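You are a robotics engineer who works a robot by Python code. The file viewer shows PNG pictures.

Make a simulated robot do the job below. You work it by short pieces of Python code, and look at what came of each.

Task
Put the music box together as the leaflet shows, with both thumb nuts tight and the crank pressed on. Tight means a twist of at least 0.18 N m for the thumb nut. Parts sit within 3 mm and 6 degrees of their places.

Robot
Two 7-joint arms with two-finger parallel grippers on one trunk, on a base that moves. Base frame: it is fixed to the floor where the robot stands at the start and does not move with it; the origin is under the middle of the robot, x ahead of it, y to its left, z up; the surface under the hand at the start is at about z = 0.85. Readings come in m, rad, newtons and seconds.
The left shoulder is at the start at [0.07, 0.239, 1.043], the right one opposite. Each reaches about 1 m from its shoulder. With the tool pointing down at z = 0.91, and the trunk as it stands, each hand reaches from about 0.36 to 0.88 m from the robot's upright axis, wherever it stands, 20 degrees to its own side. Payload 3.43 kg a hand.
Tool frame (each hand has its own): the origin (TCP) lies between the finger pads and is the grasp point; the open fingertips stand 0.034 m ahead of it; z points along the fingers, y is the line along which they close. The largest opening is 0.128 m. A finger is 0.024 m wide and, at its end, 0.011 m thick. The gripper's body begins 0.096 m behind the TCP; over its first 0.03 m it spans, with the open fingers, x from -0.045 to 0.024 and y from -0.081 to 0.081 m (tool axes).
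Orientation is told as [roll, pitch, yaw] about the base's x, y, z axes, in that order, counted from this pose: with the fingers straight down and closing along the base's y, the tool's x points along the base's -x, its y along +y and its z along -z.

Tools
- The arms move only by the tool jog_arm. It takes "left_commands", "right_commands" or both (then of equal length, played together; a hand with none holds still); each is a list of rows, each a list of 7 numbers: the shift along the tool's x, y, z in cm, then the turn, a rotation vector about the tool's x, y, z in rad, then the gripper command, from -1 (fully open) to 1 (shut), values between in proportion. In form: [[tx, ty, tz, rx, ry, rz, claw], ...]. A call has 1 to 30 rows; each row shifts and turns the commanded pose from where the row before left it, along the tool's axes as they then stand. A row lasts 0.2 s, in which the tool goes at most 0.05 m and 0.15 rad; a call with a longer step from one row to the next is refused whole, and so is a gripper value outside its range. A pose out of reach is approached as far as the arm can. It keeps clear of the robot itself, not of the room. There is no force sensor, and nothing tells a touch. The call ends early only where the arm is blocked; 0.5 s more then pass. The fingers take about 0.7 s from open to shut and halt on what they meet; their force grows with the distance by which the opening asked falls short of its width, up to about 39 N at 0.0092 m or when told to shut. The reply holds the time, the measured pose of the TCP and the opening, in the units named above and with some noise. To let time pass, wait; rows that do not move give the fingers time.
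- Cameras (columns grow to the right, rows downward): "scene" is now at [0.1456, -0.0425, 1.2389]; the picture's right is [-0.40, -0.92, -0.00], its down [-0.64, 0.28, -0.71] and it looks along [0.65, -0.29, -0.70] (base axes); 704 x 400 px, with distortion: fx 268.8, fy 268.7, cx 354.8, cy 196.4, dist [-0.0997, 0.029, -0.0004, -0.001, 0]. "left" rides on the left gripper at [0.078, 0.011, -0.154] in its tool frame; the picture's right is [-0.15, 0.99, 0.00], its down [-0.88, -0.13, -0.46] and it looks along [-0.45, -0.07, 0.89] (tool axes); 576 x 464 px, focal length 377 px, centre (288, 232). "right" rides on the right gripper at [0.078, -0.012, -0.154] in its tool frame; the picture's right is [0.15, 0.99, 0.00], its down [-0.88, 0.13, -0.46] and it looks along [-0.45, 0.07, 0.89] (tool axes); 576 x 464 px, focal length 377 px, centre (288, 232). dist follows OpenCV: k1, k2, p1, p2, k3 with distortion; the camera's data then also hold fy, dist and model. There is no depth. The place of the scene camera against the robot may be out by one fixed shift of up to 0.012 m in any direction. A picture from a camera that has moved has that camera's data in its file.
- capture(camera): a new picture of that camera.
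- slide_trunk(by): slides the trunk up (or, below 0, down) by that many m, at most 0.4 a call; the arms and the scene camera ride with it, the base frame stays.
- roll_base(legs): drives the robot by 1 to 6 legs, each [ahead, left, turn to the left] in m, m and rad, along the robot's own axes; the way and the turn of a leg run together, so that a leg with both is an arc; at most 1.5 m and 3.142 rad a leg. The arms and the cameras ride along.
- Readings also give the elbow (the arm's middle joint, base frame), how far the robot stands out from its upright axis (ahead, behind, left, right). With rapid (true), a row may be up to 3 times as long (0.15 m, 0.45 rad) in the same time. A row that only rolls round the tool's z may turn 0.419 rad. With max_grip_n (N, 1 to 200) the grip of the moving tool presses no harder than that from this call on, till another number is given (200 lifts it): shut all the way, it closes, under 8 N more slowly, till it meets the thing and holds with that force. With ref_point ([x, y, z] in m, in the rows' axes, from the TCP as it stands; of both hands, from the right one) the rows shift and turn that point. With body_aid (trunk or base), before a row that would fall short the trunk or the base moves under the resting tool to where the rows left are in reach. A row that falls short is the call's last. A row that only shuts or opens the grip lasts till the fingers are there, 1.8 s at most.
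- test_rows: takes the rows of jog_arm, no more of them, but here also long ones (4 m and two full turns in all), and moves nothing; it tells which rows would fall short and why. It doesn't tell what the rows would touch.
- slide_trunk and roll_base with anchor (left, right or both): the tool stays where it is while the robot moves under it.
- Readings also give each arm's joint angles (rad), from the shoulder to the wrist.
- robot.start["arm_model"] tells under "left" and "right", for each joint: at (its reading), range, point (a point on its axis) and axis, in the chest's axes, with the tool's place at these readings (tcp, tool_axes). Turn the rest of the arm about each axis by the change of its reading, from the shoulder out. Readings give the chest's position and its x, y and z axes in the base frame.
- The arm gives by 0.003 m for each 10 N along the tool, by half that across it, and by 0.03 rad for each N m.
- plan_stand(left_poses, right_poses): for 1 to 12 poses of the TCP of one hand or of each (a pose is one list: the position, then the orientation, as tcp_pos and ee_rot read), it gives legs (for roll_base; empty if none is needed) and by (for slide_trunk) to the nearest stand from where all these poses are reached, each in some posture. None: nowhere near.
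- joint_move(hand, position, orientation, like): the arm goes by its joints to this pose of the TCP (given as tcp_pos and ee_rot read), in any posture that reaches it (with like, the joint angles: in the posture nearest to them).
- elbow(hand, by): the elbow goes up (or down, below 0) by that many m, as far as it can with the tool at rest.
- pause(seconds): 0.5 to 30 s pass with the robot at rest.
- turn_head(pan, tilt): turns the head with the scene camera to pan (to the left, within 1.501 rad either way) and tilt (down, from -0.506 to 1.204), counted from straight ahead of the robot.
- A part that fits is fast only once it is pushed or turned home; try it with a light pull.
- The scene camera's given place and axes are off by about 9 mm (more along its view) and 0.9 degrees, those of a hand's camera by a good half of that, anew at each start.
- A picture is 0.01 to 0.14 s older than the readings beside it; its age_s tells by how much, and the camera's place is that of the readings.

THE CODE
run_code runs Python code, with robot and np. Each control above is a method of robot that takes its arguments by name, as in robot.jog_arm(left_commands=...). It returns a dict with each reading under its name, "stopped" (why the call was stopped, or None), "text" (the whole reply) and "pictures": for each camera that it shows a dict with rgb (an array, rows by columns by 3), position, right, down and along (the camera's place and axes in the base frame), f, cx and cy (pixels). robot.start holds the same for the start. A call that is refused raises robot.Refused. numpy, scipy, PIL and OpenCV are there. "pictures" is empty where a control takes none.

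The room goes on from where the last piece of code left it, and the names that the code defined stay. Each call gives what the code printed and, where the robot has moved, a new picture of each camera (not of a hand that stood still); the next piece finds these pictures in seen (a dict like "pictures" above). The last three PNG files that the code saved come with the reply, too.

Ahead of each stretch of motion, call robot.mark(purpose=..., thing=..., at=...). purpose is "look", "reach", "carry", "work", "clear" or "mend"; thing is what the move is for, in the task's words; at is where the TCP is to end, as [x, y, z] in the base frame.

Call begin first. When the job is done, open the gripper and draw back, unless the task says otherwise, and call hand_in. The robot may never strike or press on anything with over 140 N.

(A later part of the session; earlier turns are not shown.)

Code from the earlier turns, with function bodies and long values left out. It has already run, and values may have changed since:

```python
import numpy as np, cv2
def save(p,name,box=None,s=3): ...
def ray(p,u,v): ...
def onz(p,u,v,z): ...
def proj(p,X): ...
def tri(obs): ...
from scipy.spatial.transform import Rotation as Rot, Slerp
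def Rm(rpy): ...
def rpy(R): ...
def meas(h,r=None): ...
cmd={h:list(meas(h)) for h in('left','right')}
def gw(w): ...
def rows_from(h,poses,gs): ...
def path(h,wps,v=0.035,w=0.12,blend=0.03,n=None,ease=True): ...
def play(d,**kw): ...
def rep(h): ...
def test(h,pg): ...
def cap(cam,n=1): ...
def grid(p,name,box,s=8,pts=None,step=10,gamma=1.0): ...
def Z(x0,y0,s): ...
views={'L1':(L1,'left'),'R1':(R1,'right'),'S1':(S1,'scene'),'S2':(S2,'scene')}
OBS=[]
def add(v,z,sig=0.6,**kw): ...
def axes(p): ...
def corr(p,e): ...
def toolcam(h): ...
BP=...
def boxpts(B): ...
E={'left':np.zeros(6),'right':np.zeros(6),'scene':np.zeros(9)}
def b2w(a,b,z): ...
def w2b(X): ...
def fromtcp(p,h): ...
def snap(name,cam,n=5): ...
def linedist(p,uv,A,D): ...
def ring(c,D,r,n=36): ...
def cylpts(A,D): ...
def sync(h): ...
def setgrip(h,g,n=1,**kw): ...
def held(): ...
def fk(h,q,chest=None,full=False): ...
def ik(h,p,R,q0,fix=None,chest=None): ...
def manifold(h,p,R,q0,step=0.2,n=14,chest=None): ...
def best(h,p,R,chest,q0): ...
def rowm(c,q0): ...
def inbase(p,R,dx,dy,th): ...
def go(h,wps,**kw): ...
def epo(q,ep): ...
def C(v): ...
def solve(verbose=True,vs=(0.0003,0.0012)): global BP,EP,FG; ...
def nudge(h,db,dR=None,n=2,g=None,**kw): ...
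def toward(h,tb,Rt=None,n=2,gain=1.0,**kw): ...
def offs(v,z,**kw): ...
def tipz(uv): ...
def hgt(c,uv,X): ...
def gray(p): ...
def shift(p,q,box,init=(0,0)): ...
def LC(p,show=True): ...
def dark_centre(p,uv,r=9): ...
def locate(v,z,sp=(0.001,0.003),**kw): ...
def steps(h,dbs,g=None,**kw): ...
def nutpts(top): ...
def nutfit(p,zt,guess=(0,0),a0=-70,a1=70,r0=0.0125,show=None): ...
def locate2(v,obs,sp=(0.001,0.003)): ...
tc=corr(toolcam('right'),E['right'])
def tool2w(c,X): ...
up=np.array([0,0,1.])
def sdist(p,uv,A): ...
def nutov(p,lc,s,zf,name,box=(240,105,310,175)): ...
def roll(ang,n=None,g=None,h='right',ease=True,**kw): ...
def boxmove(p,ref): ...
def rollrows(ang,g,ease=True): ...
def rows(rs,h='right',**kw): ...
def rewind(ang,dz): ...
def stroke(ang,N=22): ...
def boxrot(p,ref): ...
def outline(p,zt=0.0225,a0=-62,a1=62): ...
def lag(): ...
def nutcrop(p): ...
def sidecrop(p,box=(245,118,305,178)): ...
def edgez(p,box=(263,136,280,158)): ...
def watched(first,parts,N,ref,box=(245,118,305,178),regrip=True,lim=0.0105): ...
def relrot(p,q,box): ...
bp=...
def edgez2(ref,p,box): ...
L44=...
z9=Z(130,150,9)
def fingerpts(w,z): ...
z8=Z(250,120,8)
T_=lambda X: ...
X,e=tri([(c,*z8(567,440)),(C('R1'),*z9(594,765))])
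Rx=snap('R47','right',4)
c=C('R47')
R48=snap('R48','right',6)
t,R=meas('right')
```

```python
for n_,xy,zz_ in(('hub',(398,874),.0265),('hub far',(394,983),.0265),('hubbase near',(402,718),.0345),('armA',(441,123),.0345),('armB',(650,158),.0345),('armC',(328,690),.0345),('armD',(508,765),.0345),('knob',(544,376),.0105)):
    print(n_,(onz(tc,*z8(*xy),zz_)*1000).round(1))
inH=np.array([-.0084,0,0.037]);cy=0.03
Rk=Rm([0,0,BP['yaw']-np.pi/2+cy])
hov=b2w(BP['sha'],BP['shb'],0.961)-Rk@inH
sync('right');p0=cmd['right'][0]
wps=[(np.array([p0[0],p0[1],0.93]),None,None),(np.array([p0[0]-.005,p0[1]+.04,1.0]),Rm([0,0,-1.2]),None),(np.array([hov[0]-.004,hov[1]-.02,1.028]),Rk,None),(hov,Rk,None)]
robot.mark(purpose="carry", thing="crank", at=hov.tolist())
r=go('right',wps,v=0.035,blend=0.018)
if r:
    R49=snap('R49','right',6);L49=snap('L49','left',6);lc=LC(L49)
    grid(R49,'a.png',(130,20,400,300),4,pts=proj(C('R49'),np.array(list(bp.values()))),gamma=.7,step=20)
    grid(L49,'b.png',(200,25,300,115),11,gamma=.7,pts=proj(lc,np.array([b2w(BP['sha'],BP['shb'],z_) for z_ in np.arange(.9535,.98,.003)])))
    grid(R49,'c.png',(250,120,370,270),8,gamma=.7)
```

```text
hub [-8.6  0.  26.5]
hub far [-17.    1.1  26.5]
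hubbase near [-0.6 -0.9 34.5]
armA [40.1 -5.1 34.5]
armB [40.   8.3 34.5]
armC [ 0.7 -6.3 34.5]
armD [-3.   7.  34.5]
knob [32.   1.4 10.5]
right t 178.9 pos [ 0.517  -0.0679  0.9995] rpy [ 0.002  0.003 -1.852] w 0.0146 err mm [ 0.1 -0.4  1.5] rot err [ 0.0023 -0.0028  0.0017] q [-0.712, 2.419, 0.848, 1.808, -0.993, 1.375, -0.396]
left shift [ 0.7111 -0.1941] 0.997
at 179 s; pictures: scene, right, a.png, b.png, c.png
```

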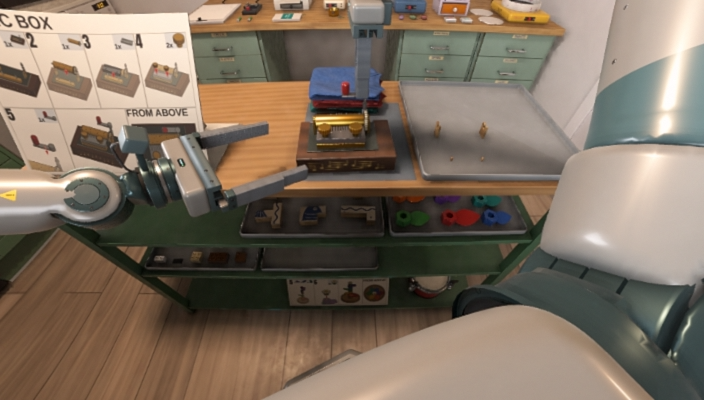

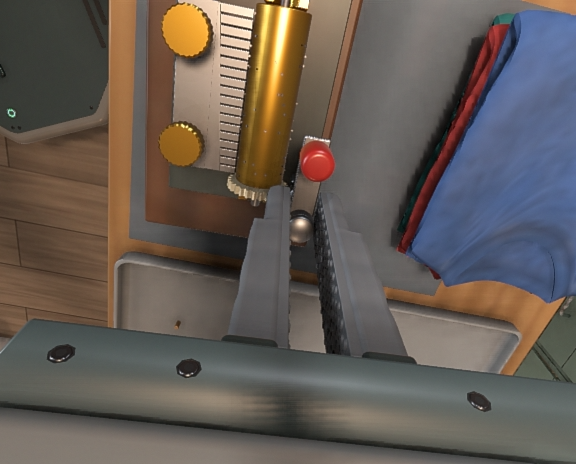

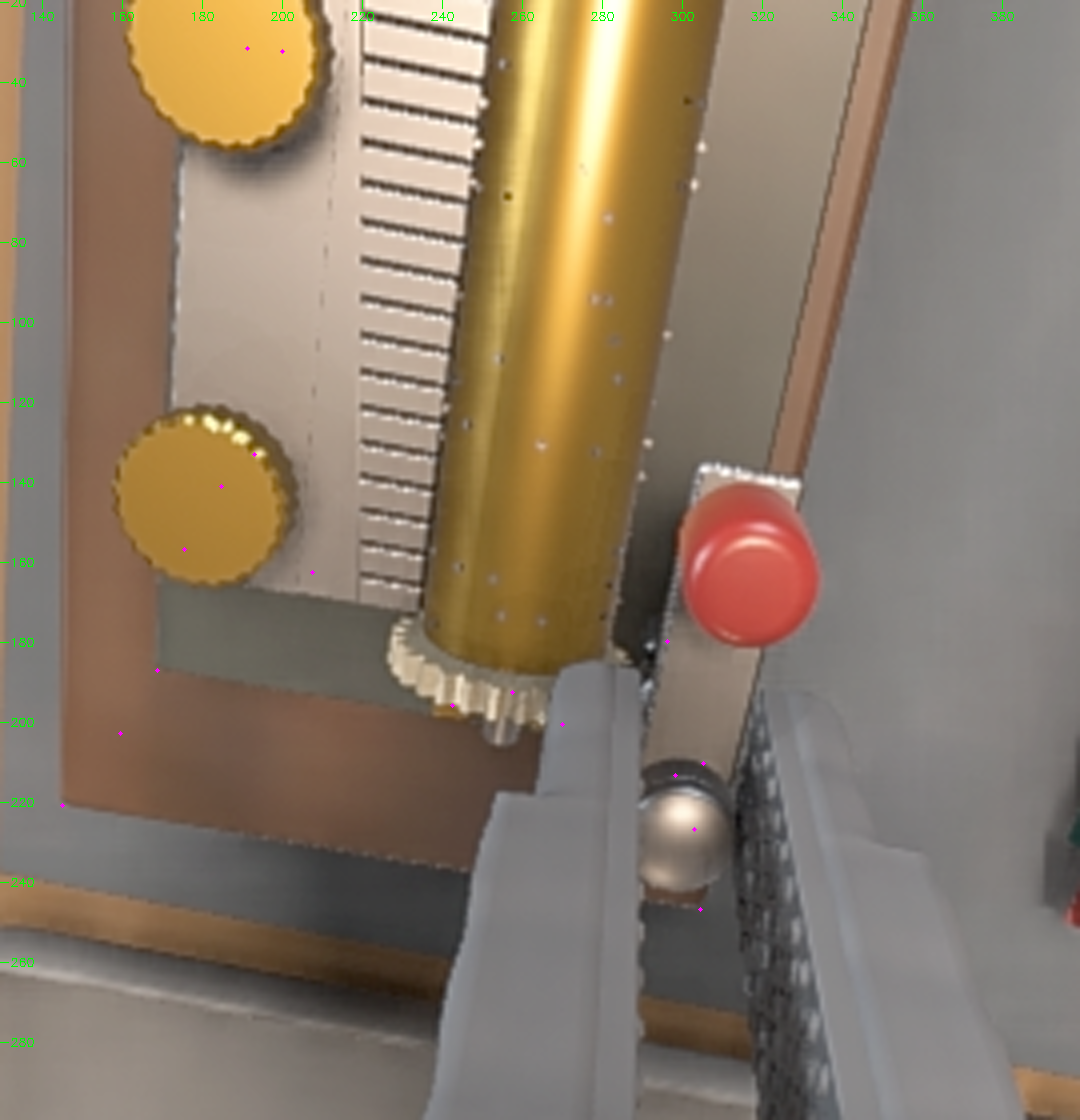

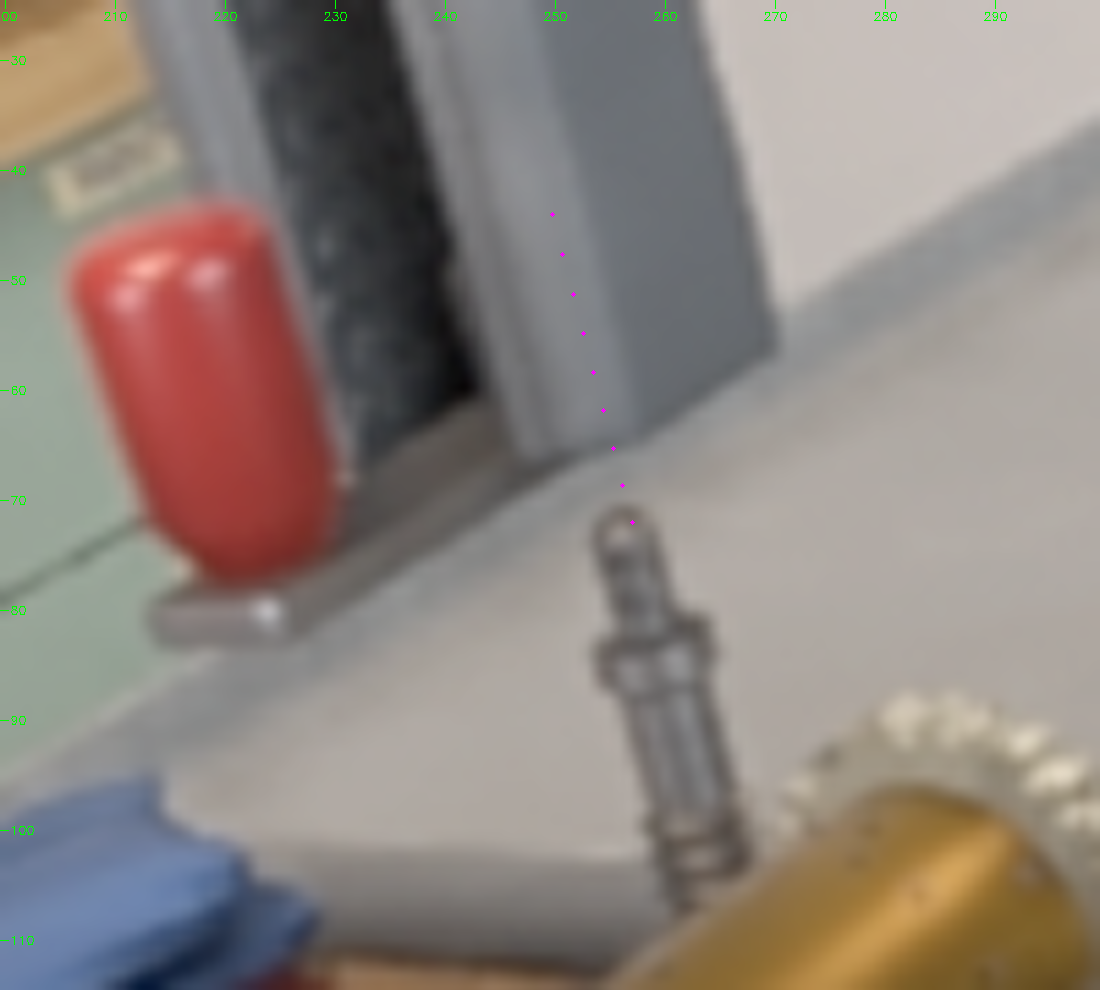

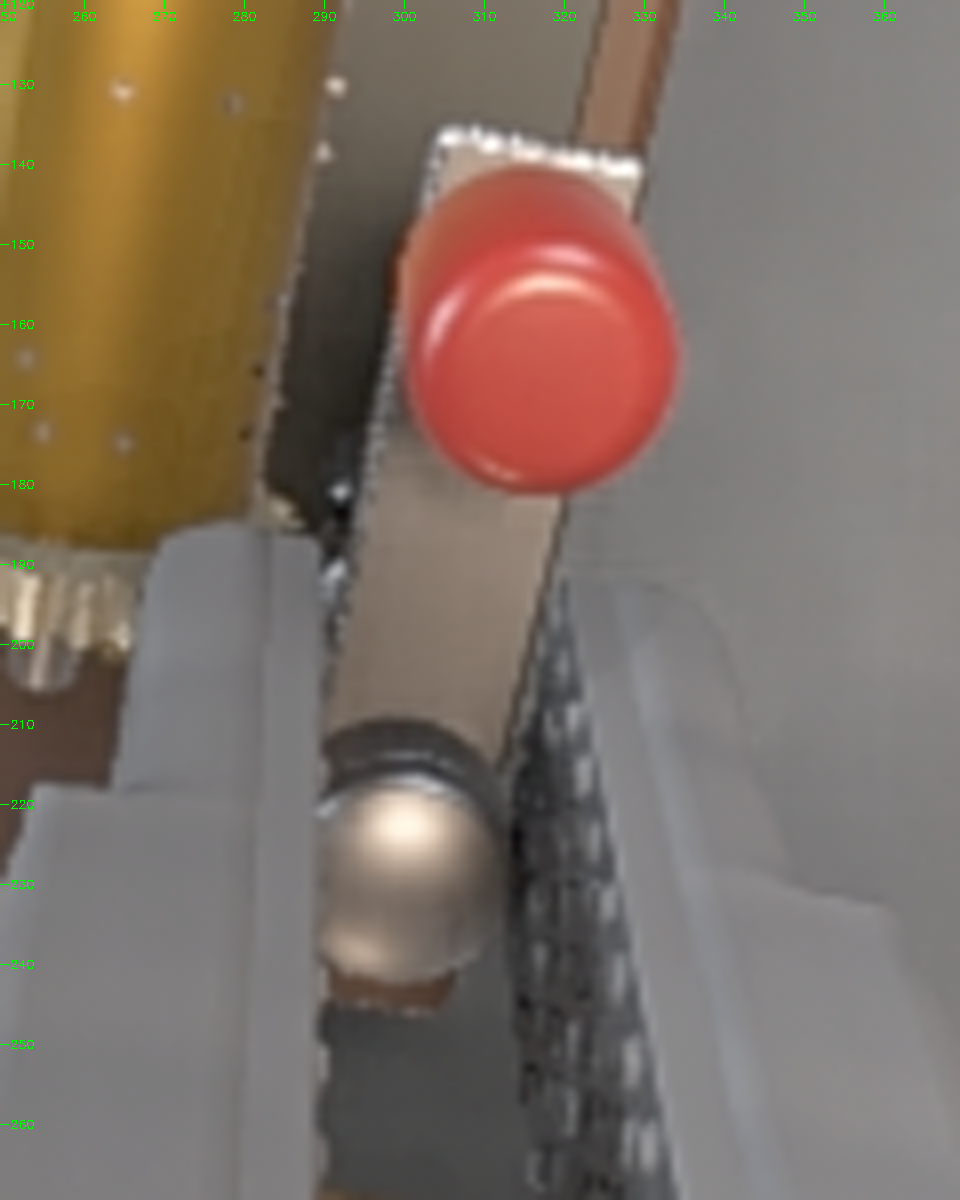

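```python
_bp0=boxpts
def boxpts(B):
    d=_bp0(B);d['nL']=np.array([*d['sL'][:2],B['zn']]);d['nR']=np.array([*d['sR'][:2],B['zn']]);d['collar']=np.array([*d['shaft'][:2],B['zc']]);return d
BP['zn']=0.940;BP['zc']=0.944
I_=lambda u,v:(u,v)
add('R16',Z(130,80,4),sig=.6,pFR=(212,244),pFL=(1124,380),tFL=(1283,287),tBL=(1059,925),bFR=(380,343),bFL=(1003,433),shaft=(251,993),uLF=(991,778))
add('R23',Z(85,0,5),sig=.5,pBR=(138,289),shaft=(90,530),uRB=(324,376),sR=(937,492),collar=(134,512));add('R23',Z(130,60,4),tBL=(326,872),pBL=(309,786))
add('R24',Z(80,20,4),sig=.5,pBR=(105,152),shaft=(58,348),uRB=(252,220),sR=(751,316),tBL=(512,1047),pBL=(492,962))
add('R37',Z(100,110,4),sig=.5,pBR=(213,175),shaft=(215,431),uRB=(361,283),uRF=(480,247),collar=(237,405));add('R37',I_,sig=.8,pFR=(304.3,105.8),tFR=(318.8,37.3),tBR=(121.5,104.7))
add('R42',Z(70,5,3),sig=.6,pBL=(133,121),pBR=(933,77),uLB=(178,311),nL=(360,648),nR=(697,634),tFL=(181,709));add('R42',Z(320,35,10),sig=.4,shaft=(365,263),collar=(329,258))
add('R49',Z(130,20,4),sig=.5,nR=(202,504),pFR=(156,667),tFR=(61,802),tBR=(700,905));add('R49',I_,sig=.7,nL=(185.7,31.0))
views['L49']=(fromtcp(L49,'left'),'left')
OBS[:]=[o for o in OBS]
views['L44']=(fromtcp(L44,'left'),'left')
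for v in('L44',): views[v][0]['position']=views['L6'][0]['position'];views[v][0]['right'],views[v][0]['down'],views[v][0]['along']=[views['L6'][0][k] for k in('right','down','along')]
add('L44',Z(175,60,6),sig=.6,pBL=(42,841),pFL=(630,987),pFR=(1142,412),shaft=(487,76),uLB=(160,609),uLF=(265,626),bFL=(650,791),bBL=(511,767))
add('L44',Z(175,60,6),sig=1.,nL=(596,457),nR=(848,241))
solve(vs=(0.0008,0.0025))
bp=boxpts(BP);lc=LC(L49);c=C('R49');zl=Z(200,25,11)
print('shaft top in left pic',np.array(zl(624,520))-proj(lc,bp['shaft']))
for n_,a,b in(('knob top',(543,378),(170,238)),('arm corner front',(438,127),(272,600)),('arm corner back',(643,160),(143,603))):
    X,e=tri([(c,*z8(*a)),(lc,*zl(*b))]);print(n_,w2b(X),e,'in tool',(axes(toolcam('right'))@np.eye(3)@Rot.from_rotvec(E['right'][3:]).as_matrix()@axes(c).T@(X-c['position'])+corr(toolcam('right'),E['right'])['position'])*1000)
tc=corr(toolcam('right'),E['right'])
for zt in(.0255,.0265,.028):
    X=onz(tc,*z8(398,872),zt);print(zt,X*1000,'hub bottom - shaft',(w2b(tool2w(c,X+[0,0,.011]))-w2b(bp['shaft']))*1000)
```

```text
L1 rms 0.48 [('tFL', [-0.3, -1.7])] ve [-0.1  0.4  0.1 -0.6 -0.9 -0.8]
R1 rms 0.35 [] ve [ 0.3 -0.1  0.6 -0.1  0.3 -0. ]
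S1 rms 0.32 [] ve [ 0.   0.1  0.  -0.1 -0.7  0.9]
S2 rms 0.3 [] ve [ 0.  -0.  -0.1 -0.3  1.1 -0.7]
R2 rms 0.26 [] ve [-0.   0.4 -0.  -0.7  0.2 -0.5]
L2 rms 0.41 [] ve [-0.1 -0.2 -0.3  0.1 -1.   0.5]
R3 rms 0.06 [] ve [-0.4  0.   0.  -0.1 -0.6 -0.2]
R5 rms 0.51 [] ve [ 0.  -0.2 -0.   0.5 -0.2  0.6]
R6 rms 0.39 [] ve [-0.2 -0.5 -0.1  0.7 -0.3 -0.6]
L6 rms 0.37 [] ve [-0.3  0.7  0.  -0.8  0.4 -0.2]
R7 rms 0.41 [('bBL', [-0.2, 1.8])] ve [ 0.1 -0.   0.1  1.1  0.8 -1.9]
R12 rms 0.09 [] ve [ 0.2  0.4 -0.2 -0.9  0.5  0.8]
R13 rms 0.08 [] ve [-0.4 -0.1 -0.2  0.3 -0.8  0.1]
R15 rms 0.39 [] ve [-0.  -0.1 -0.1 -0.2  0.8 -0.4]
R16 rms 0.39 [] ve [ 0.8 -0.5  0.8  1.   1.1 -0.2]
R23 rms 0.31 [] ve [ 0.3 -0.4 -0.5  1.1  0.1 -0. ]
R24 rms 0.35 [] ve [-0.1  0.2 -0.6 -0.7 -1.   0.1]
R37 rms 0.43 [] ve [-0.5 -0.5  0.3  0.5 -0.4 -4.6]
R42 rms 0.33 [] ve [ 0.5  0.3 -0.7  0.6  0.4  3.9]
L44 rms 0.37 [] ve [-0.2  0.1  0.4 -1.  -0.1  1.4]
R49 rms 0.22 [] ve [ 0.1 -0.  -0.1 -1.   0.3  0.7]
{'x': 0.4604, 'y': -0.0018, 'yaw': -0.3125, 'zg': 0.854, 'zt': 0.8909, 'zp': 0.8941, 'zb': 0.9062, 'zs': 0.9282, 'zu': 0.9264, 'zm': 0.9158, 'zsh': 0.954, 'tF': -0.0355, 'tB': 0.0916, 'tL': 0.0885, 'tR': -0.1087, 'pF': -0.0175, 'pB': 0.0853, 'pL': 0.0673, 'pR': -0.0756, 'bF': -0.0105, 'bB': 0.0111, 'bL': 0.0475, 'bR': -0.048, 's': 0.0299, 'ua': 0.048, 'ud': 0.0092, 'uL': 0.0536, 'uR': -0.0596, 'sha': 0.0744, 'shb': -0.0533, 'zn': 0.9396, 'zc': 0.9448}
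{'left': array([-3.3, -1.9, 10. , -6.9, -4.1,  3.9]), 'right': array([-6.5, -2.5, -5.7,  0.2, -5. , -4. ]), 'scene': array([  6.9,   4.2, -19.8, -16.7,  10.4,   3.5,  -7.1,  -3.2,   2.2])} [0.0115 0.0335 0.0007] EP [-0.0003 -0.0004  0.      0.0001] sd [0.5 0.6 1.  2.4 2.2 1.8 0.4 0.5 0.9 1.9 1.8 1.6]
{'axL': array([ 0.4666, -0.2354,  0.8796]), 'cBL': array([ 0.3334, -0.3272,  0.8666]), 'cBR': array([ 0.355 , -0.419 ,  0.8667]), 'cFL': array([ 0.2933, -0.3364,  0.8665]), 'cFR': array([ 0.3151, -0.429 ,  0.8668]), 'hL': array([ 0.3077, -0.3511,  0.8672]), 'hR': array([ 0.3213, -0.4092,  0.8677]), 'knob': array([ 0.574 , -0.5248,  0.8825]), 'nutL': array([ 0.3755, -0.2253,  0.8764]), 'nutR': array([ 0.3516, -0.2909,  0.8763])}
left shift [ 0.7111 -0.1941] 0.997
shaft top in left pic [-0.492  -0.0602]
knob top [ 0.0751 -0.0135  0.9889] [array([ 0.4, -0.3]), array([ 0.3, -0.1])] in tool [32.0495  1.7141 10.7855]
arm corner front [ 0.068  -0.0055  0.966 ] [array([ 0.3, -0.2]), array([ 0.2, -0.1])] in tool [40.2519 -5.139  33.7724]
arm corner back [ 0.0812 -0.0052  0.9659] [array([ 0.2, -0.2]), array([ 0.2, -0.1])] in tool [40.1366  8.0509 33.8655]
0.0255 [-8.0162 -0.0346 25.5   ] hub bottom - shaft [ 0.2668 -0.2773  9.1781]
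0.0265 [-8.506   0.0667 26.5   ] hub bottom - shaft [ 0.3858 -0.7615  8.1773]
0.028 [-9.2406  0.2186 28.    ] hub bottom - shaft [ 0.5642 -1.4879  6.6762]
at 179 s; pictures: none, as the robot has not moved
```

```python
robot.mark(purpose="carry", thing="crank", at=(meas('right')[0]-[0,0,.012]).tolist())
r=steps('right',[(0,.0007,-.003),(0,0,-.0045)])
def crankcheck(tag):
    global lc,c
    Rx=snap('R'+tag,'right',6);Lx=snap('L'+tag,'left',6);lc=LC(Lx)
    s,cc=shift(L49,Lx,(204,40,228,84),init=(2,max(0,(0.9995-meas('right')[0][2])*1100)));print('knob shift',s,cc)
    sh=[shift(R49,Rx,b,init=(0,0)) for b in((303,148,335,178),)];print('in hand',sh)
    grid(Rx,'a.png',(130,0,400,300),4,pts=proj(C('R'+tag),np.array(list(bp.values()))),gamma=.7,step=20)
    grid(Lx,'b.png',(200,35,300,125),11,gamma=.7,pts=proj(lc,np.array([b2w(BP['sha'],BP['shb'],z_) for z_ in np.arange(.9448,.97,.003)])))
    return Rx,Lx,s
R50,L50,s50=crankcheck('50')
```

```text
right t 179.7 pos [ 0.5186 -0.0675  0.992 ] rpy [ 0.002  0.001 -1.85 ] w 0.0146 err mm [ 1.4 -0.7  1.5] rot err [ 0.0004 -0.0022  0.0037] q [-0.719, 2.421, 0.843, 1.817, -1.002, 1.361, -0.389]
   box frame [ 0.0756 -0.0447  0.992 ]
left shift [ 0.8088 -0.194 ] 0.997
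knob shift [2.2815 9.3726] 0.9760113931235479
in hand [(array([-0.011 ,  0.0598], dtype=float32), 0.9958701532766621)]
at 180 s; pictures: scene, right, a.png, b.png
```

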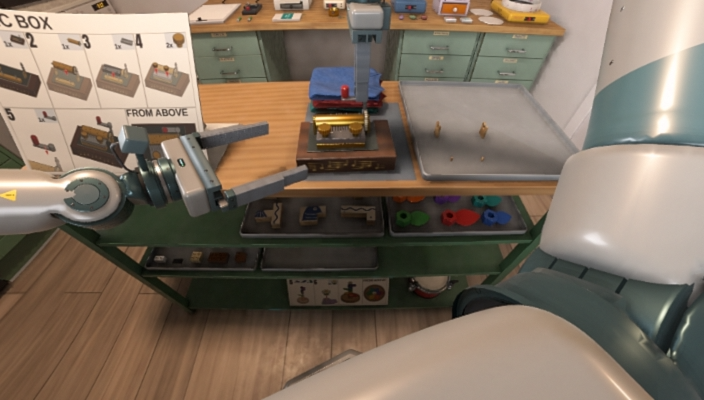

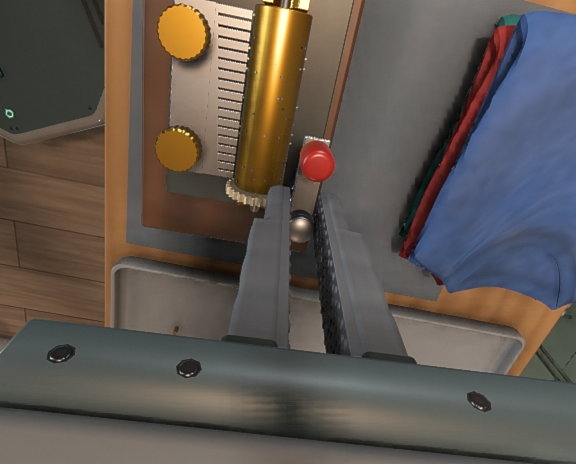

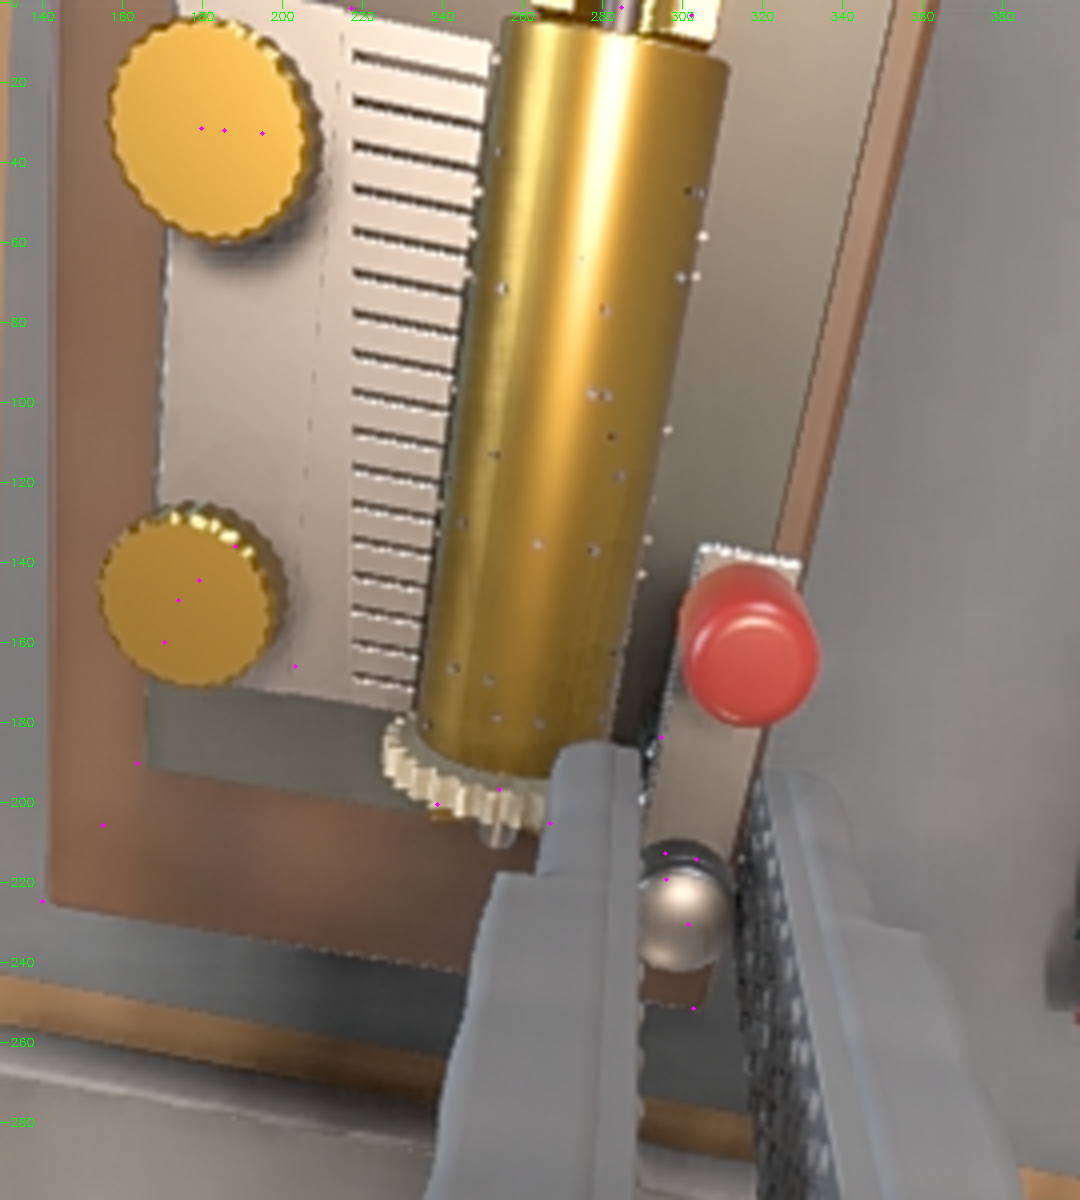

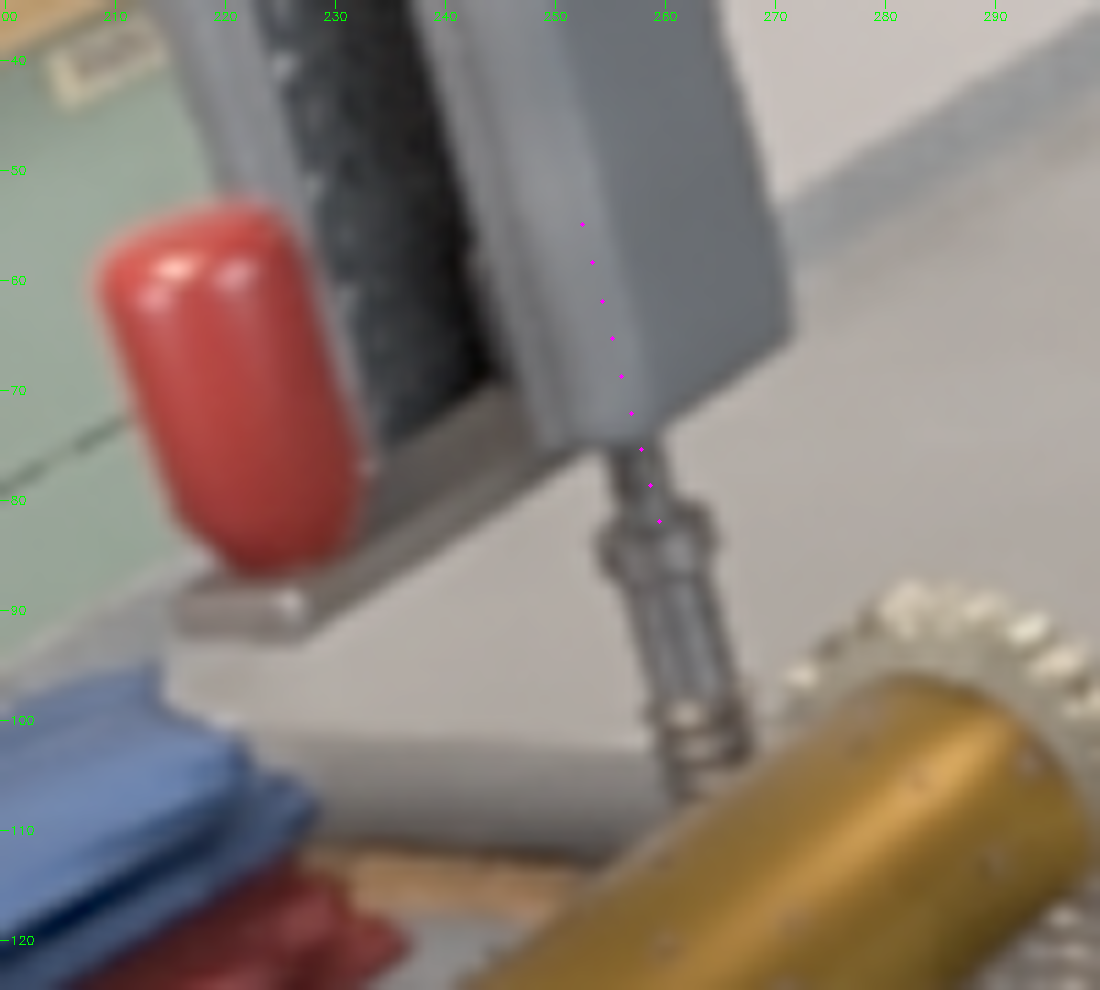

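```python
za=Z(130,0,4)
c=locate2('R50',dict(nL=za(209,129),nR=za(187,600),pFR=za(145,766),tFR=za(49,903),tBR=za(703,1007)))
kn,e=tri([(c,*z8(543,378)),(lc,*(np.array(zl(170,238))+s50))]);print('knob',w2b(kn),e)
X=onz(tc,*z8(398,872),.0263);hb=tool2w(c,X+[0,0,.0105]);print('hub bottom - shaft',(w2b(hb)-w2b(bp['shaft']))*1000)
print('by knob',(w2b(kn+tool2w(c,X+[0,0,.0105])-tool2w(c,[.03205,.0017,.0108]))-w2b(bp['shaft']))*1000)
```

```text
R50 ve [-0.8 -0.   0.4  0.1 -2.7  2.3] res [ 0.1 -0.1 -0.   0.2  0.1 -0.3  0.1 -0.  -0.5  0.2]
knob [ 0.0749 -0.0126  0.9821] [array([ 0.4, -0.3]), array([ 0.3, -0.1])]
hub bottom - shaft [ 0.2952 -0.1432  0.8561]
by knob [0.1542 0.2284 2.1163]
at 180 s; pictures: none, as the robot has not moved
```

```python
robot.mark(purpose="work", thing="crank", at=(meas('right')[0]-[0,0,.011]).tolist())
r=steps('right',[(0,0,-.002),(0,0,-.003),(0,0,-.003)])
R51,L51,s51=crankcheck('51');print('down mm since hover',(s51[1]-s50[1])*0.79)
```

```text
right t 180.9 pos [ 0.5172 -0.0674  0.983 ] rpy [ 0.002  0.001 -1.853] w 0.0146 err mm [ 0.  -0.6  0.5] rot err [ 0.0004 -0.0022  0.0007] q [-0.728, 2.419, 0.834, 1.833, -1.016, 1.34, -0.379]
   box frame [ 0.0742 -0.045   0.983 ]
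left shift [0.535  0.4402] 0.998
knob shift [ 6.99   20.7153] 0.9325024976398603
in hand [(array([-0.2352,  0.1631], dtype=float32), 0.9909932377173055)]
down mm since hover 8.960737
at 181 s; pictures: scene, right, a.png, b.png
```

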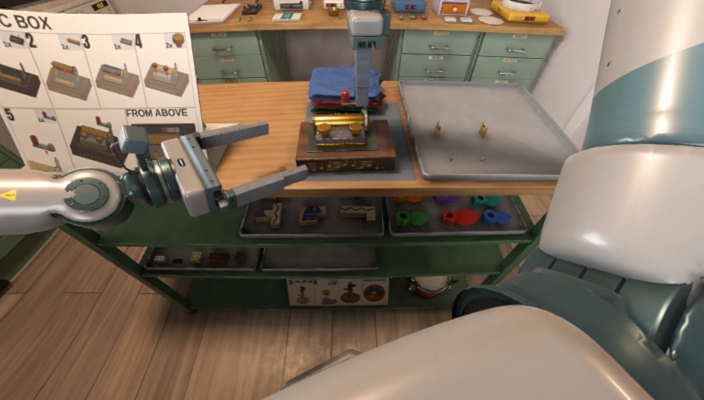

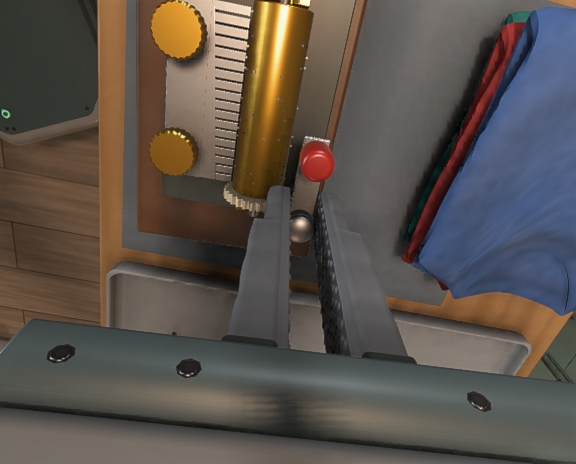

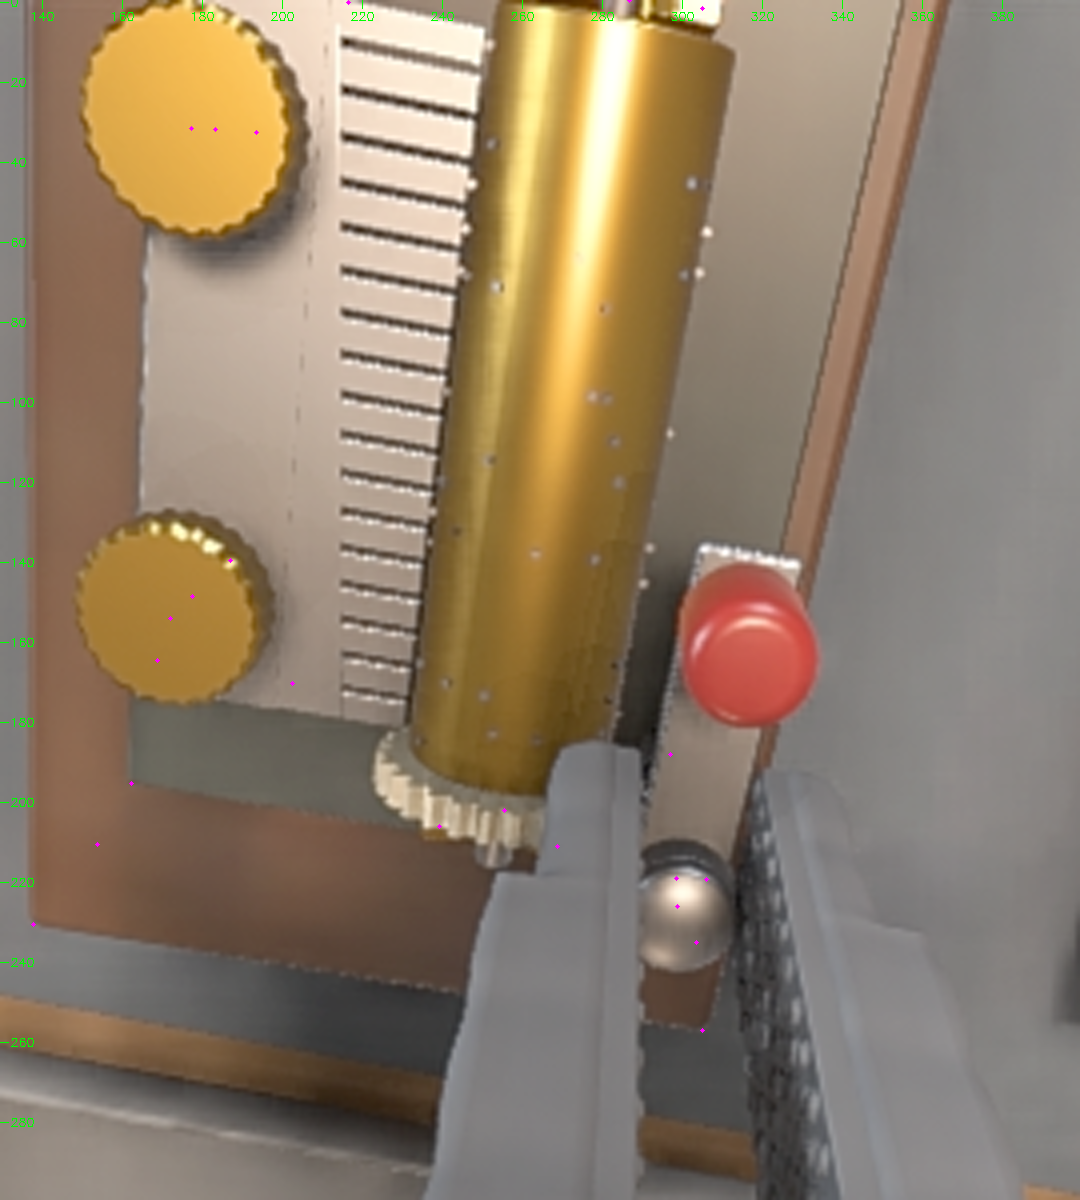

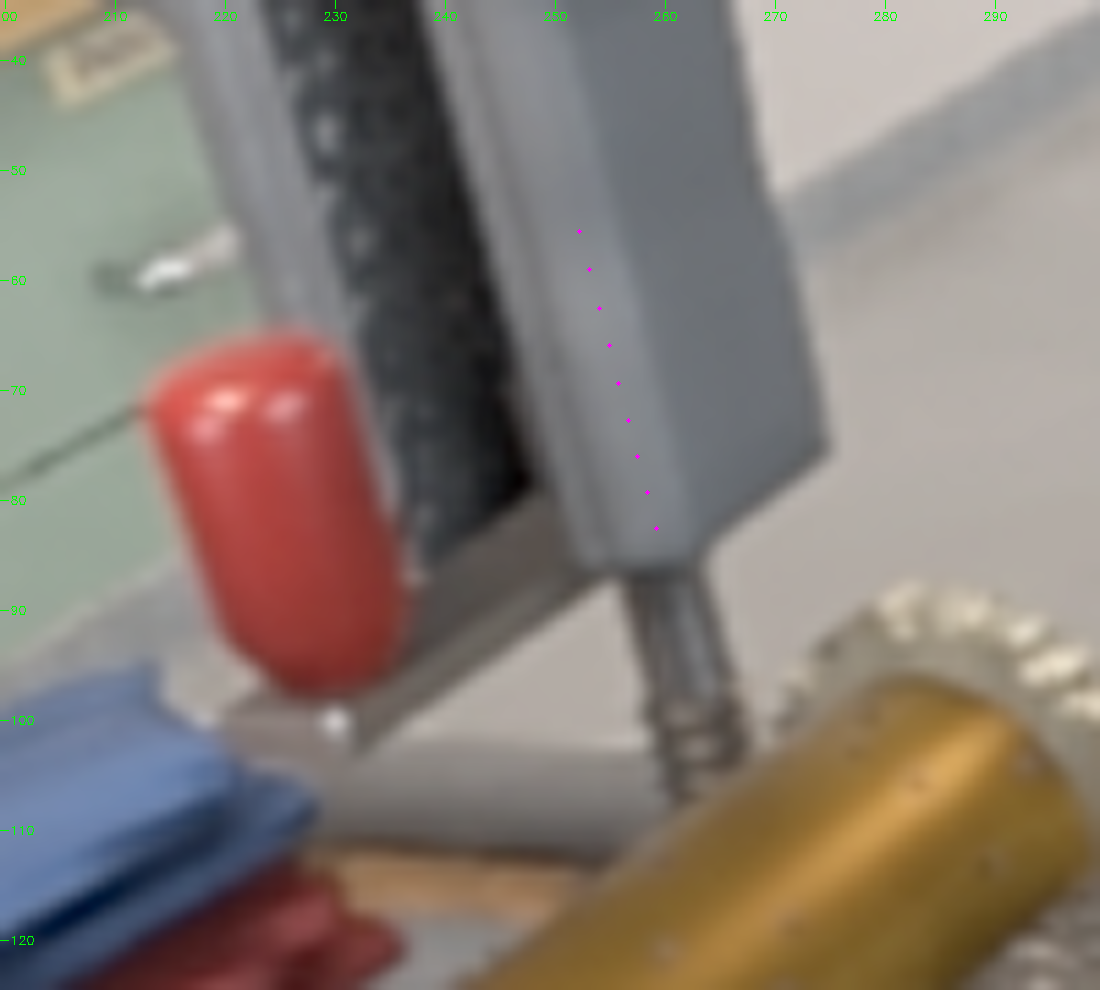

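```python
r=steps('right',[(0,0,-.003),(0,0,-.003),(0,0,-.002)])
R52=snap('R52','right',6);L52=snap('L52','left',6);lc=LC(L52)
def crankdown(Lx,Rx):
    s=shift(L51,Lx,(211,62,234,95))[0]-shift(L51,Lx,(285,205,345,290))[0];print('knob px since L51',s,'mm',s[1]*.79,'in hand',shift(R49,Rx,(303,148,335,178))[0],shift(R49,Rx,(292,205,311,243))[0]);return s
crankdown(L52,R52)
grid(L52,'b.png',(200,45,300,135),11,gamma=.7)
```

```text
right t 181.7 pos [ 0.5171 -0.0673  0.983 ] rpy [ 0.009  0.    -1.854] w 0.0146 err mm [-0.1 -0.5  8.5] rot err [-0.0025 -0.0086 -0.0003] q [-0.728, 2.421, 0.831, 1.834, -1.019, 1.337, -0.377]
   box frame [ 0.0741 -0.0449  0.983 ]
left shift [0.1499 0.1921] 0.998
knob px since L51 [0.1942 0.6747] mm 0.53303546 in hand [-0.1789  0.2434] [0.1421 0.0657]
at 182 s; pictures: scene, b.png
```

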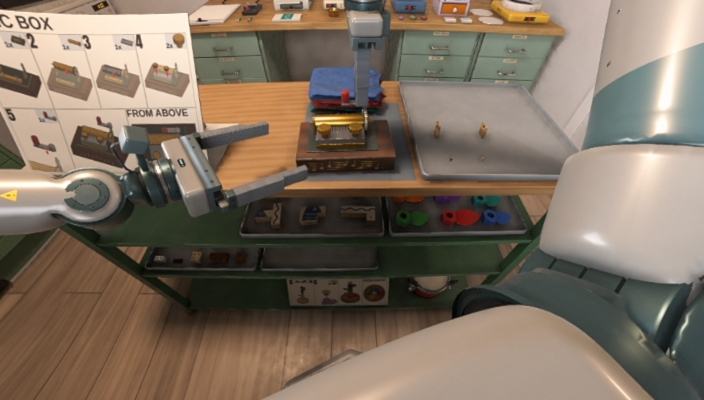

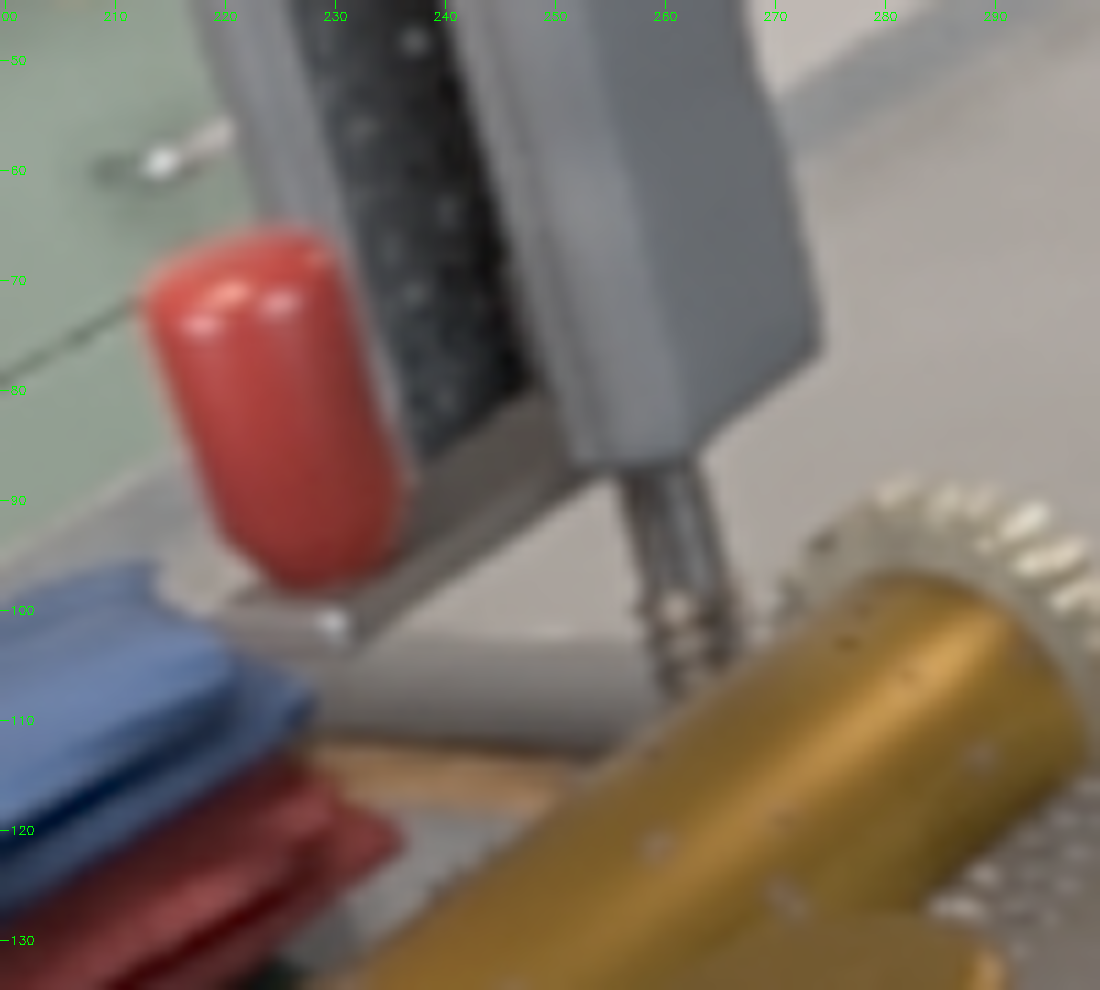

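```python
grid(R52,'a.png',(130,0,400,300),4,pts=proj(C('R52'),np.array(list(bp.values()))),gamma=.7,step=20)
def zon(c,uv,a):
    o,d=ray(c,*uv);ts=np.linspace(.2,.5,3001);Wb=np.array([w2b(o+t*d) for t in ts]);return Wb[np.argmin(abs(Wb[:,0]-a))]
zl2=Z(200,45,11);l49=LC(L49)
print('L49 front lower edge',[zon(l49,zl(*xy),.0678).round(4) for xy in((285,645),(420,553),(560,463))])
print('L52 front lower edge',[zon(lc,zl2(*xy),.0676).round(4) for xy in((400,620),(500,543),(600,478))])
print('collar top (far rim, near rim)',zon(l49,zl(690,616),.0744).round(4),hgt(l49,zl(655,622),bp['shaft']+(bp['shaft']-l49['position'])/.39*.0055),hgt(l49,zl(640,655),bp['shaft']-(bp['shaft']-l49['position'])/.39*.0055))
grid(L49,'b.png',(240,60,280,100),24,gamma=.7,step=5,pts=proj(l49,np.vstack([ring(bp['collar'],up,.0055,24),ring(bp['shaft'],up,.002,12)])))
```

```text
left shift [ 0.7111 -0.1941] 0.997
L49 front lower edge [array([ 0.0678, -0.0049,  0.9628]), array([ 0.0678, -0.0214,  0.9633]), array([ 0.0678, -0.0395,  0.9634])]
L52 front lower edge [array([ 0.0676, -0.0109,  0.9456]), array([ 0.0676, -0.0241,  0.9462]), array([ 0.0676, -0.0375,  0.9459])]
collar top (far rim, near rim) [ 0.0744 -0.0578  0.9443] 0.9441024734496919 0.9448432349201878
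at 182 s; pictures: a.png, b.png
```

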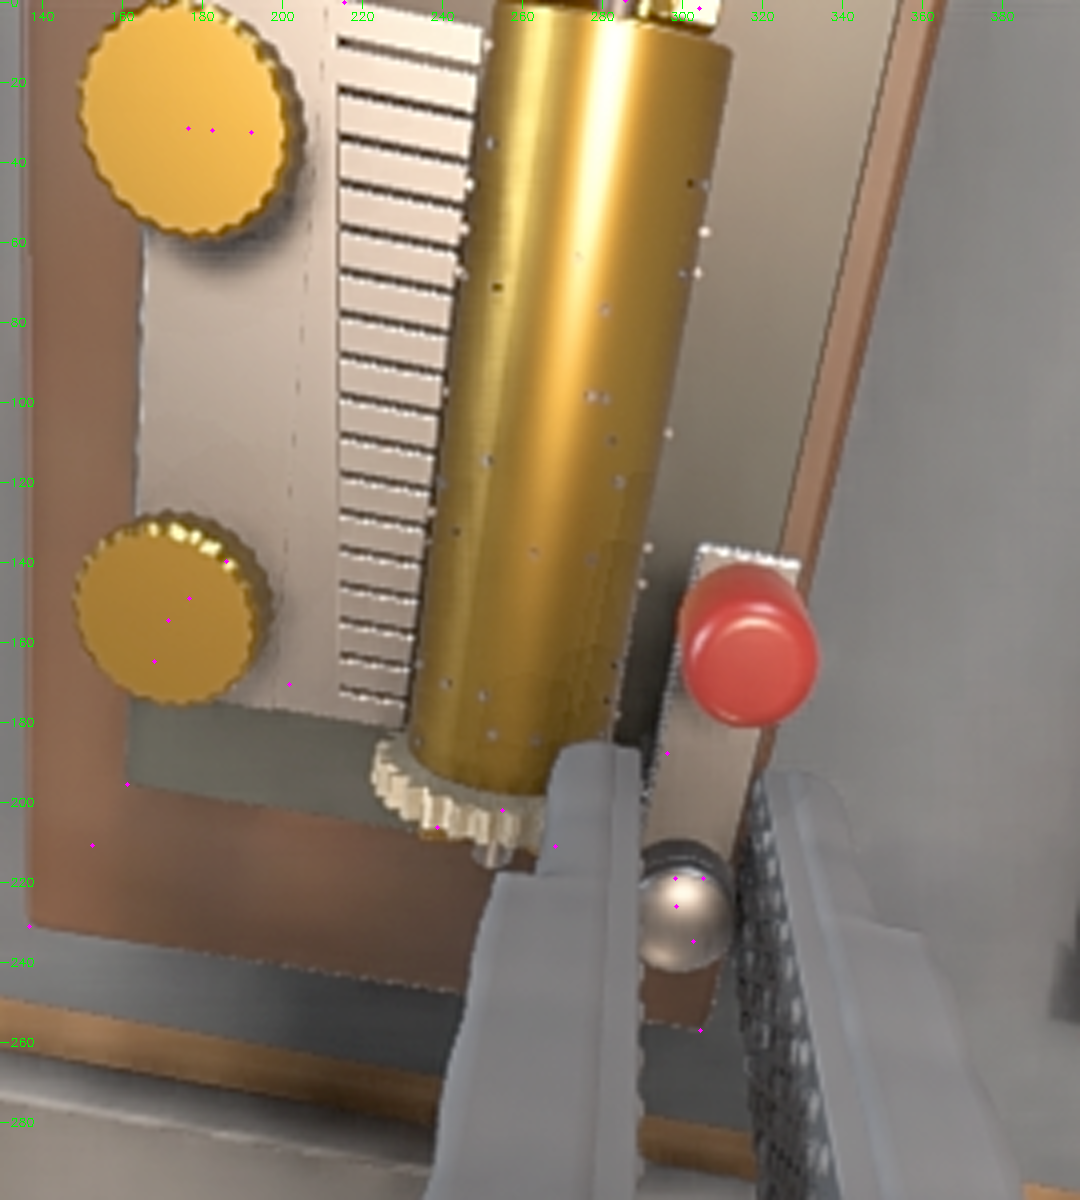

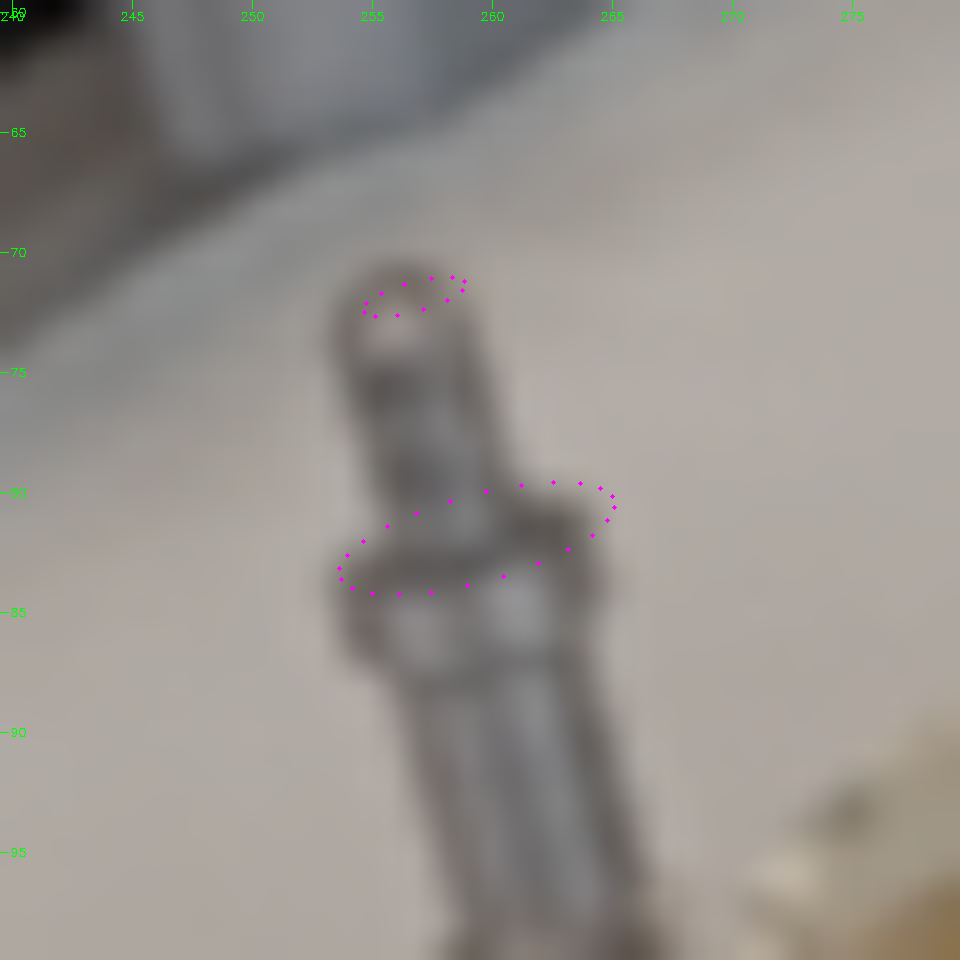

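```python
r=steps('right',[(0,0,-.0025),(0,0,-.0025)],max_grip_n=200)
R53=snap('R53','right',6);L53=snap('L53','left',6);lc=LC(L53)
crankdown(L53,R53)
grid(L53,'b.png',(200,45,300,135),11,gamma=.7)
```

```text
right t 182.3 pos [ 0.5172 -0.0671  0.9828] rpy [ 0.009 -0.006 -1.854] w 0.0147 err mm [ 0.  -0.3 13.3] rot err [-0.0083 -0.007  -0.0003] q [-0.731, 2.424, 0.829, 1.829, -1.019, 1.339, -0.377]
   box frame [ 0.0741 -0.0447  0.9828]
left shift [-0.6842  0.3838] 0.997
knob px since L51 [0.6588 0.8573] mm 0.677291 in hand [-0.2904  0.5394] [0.1397 0.2154]
at 182 s; pictures: scene, b.png
```

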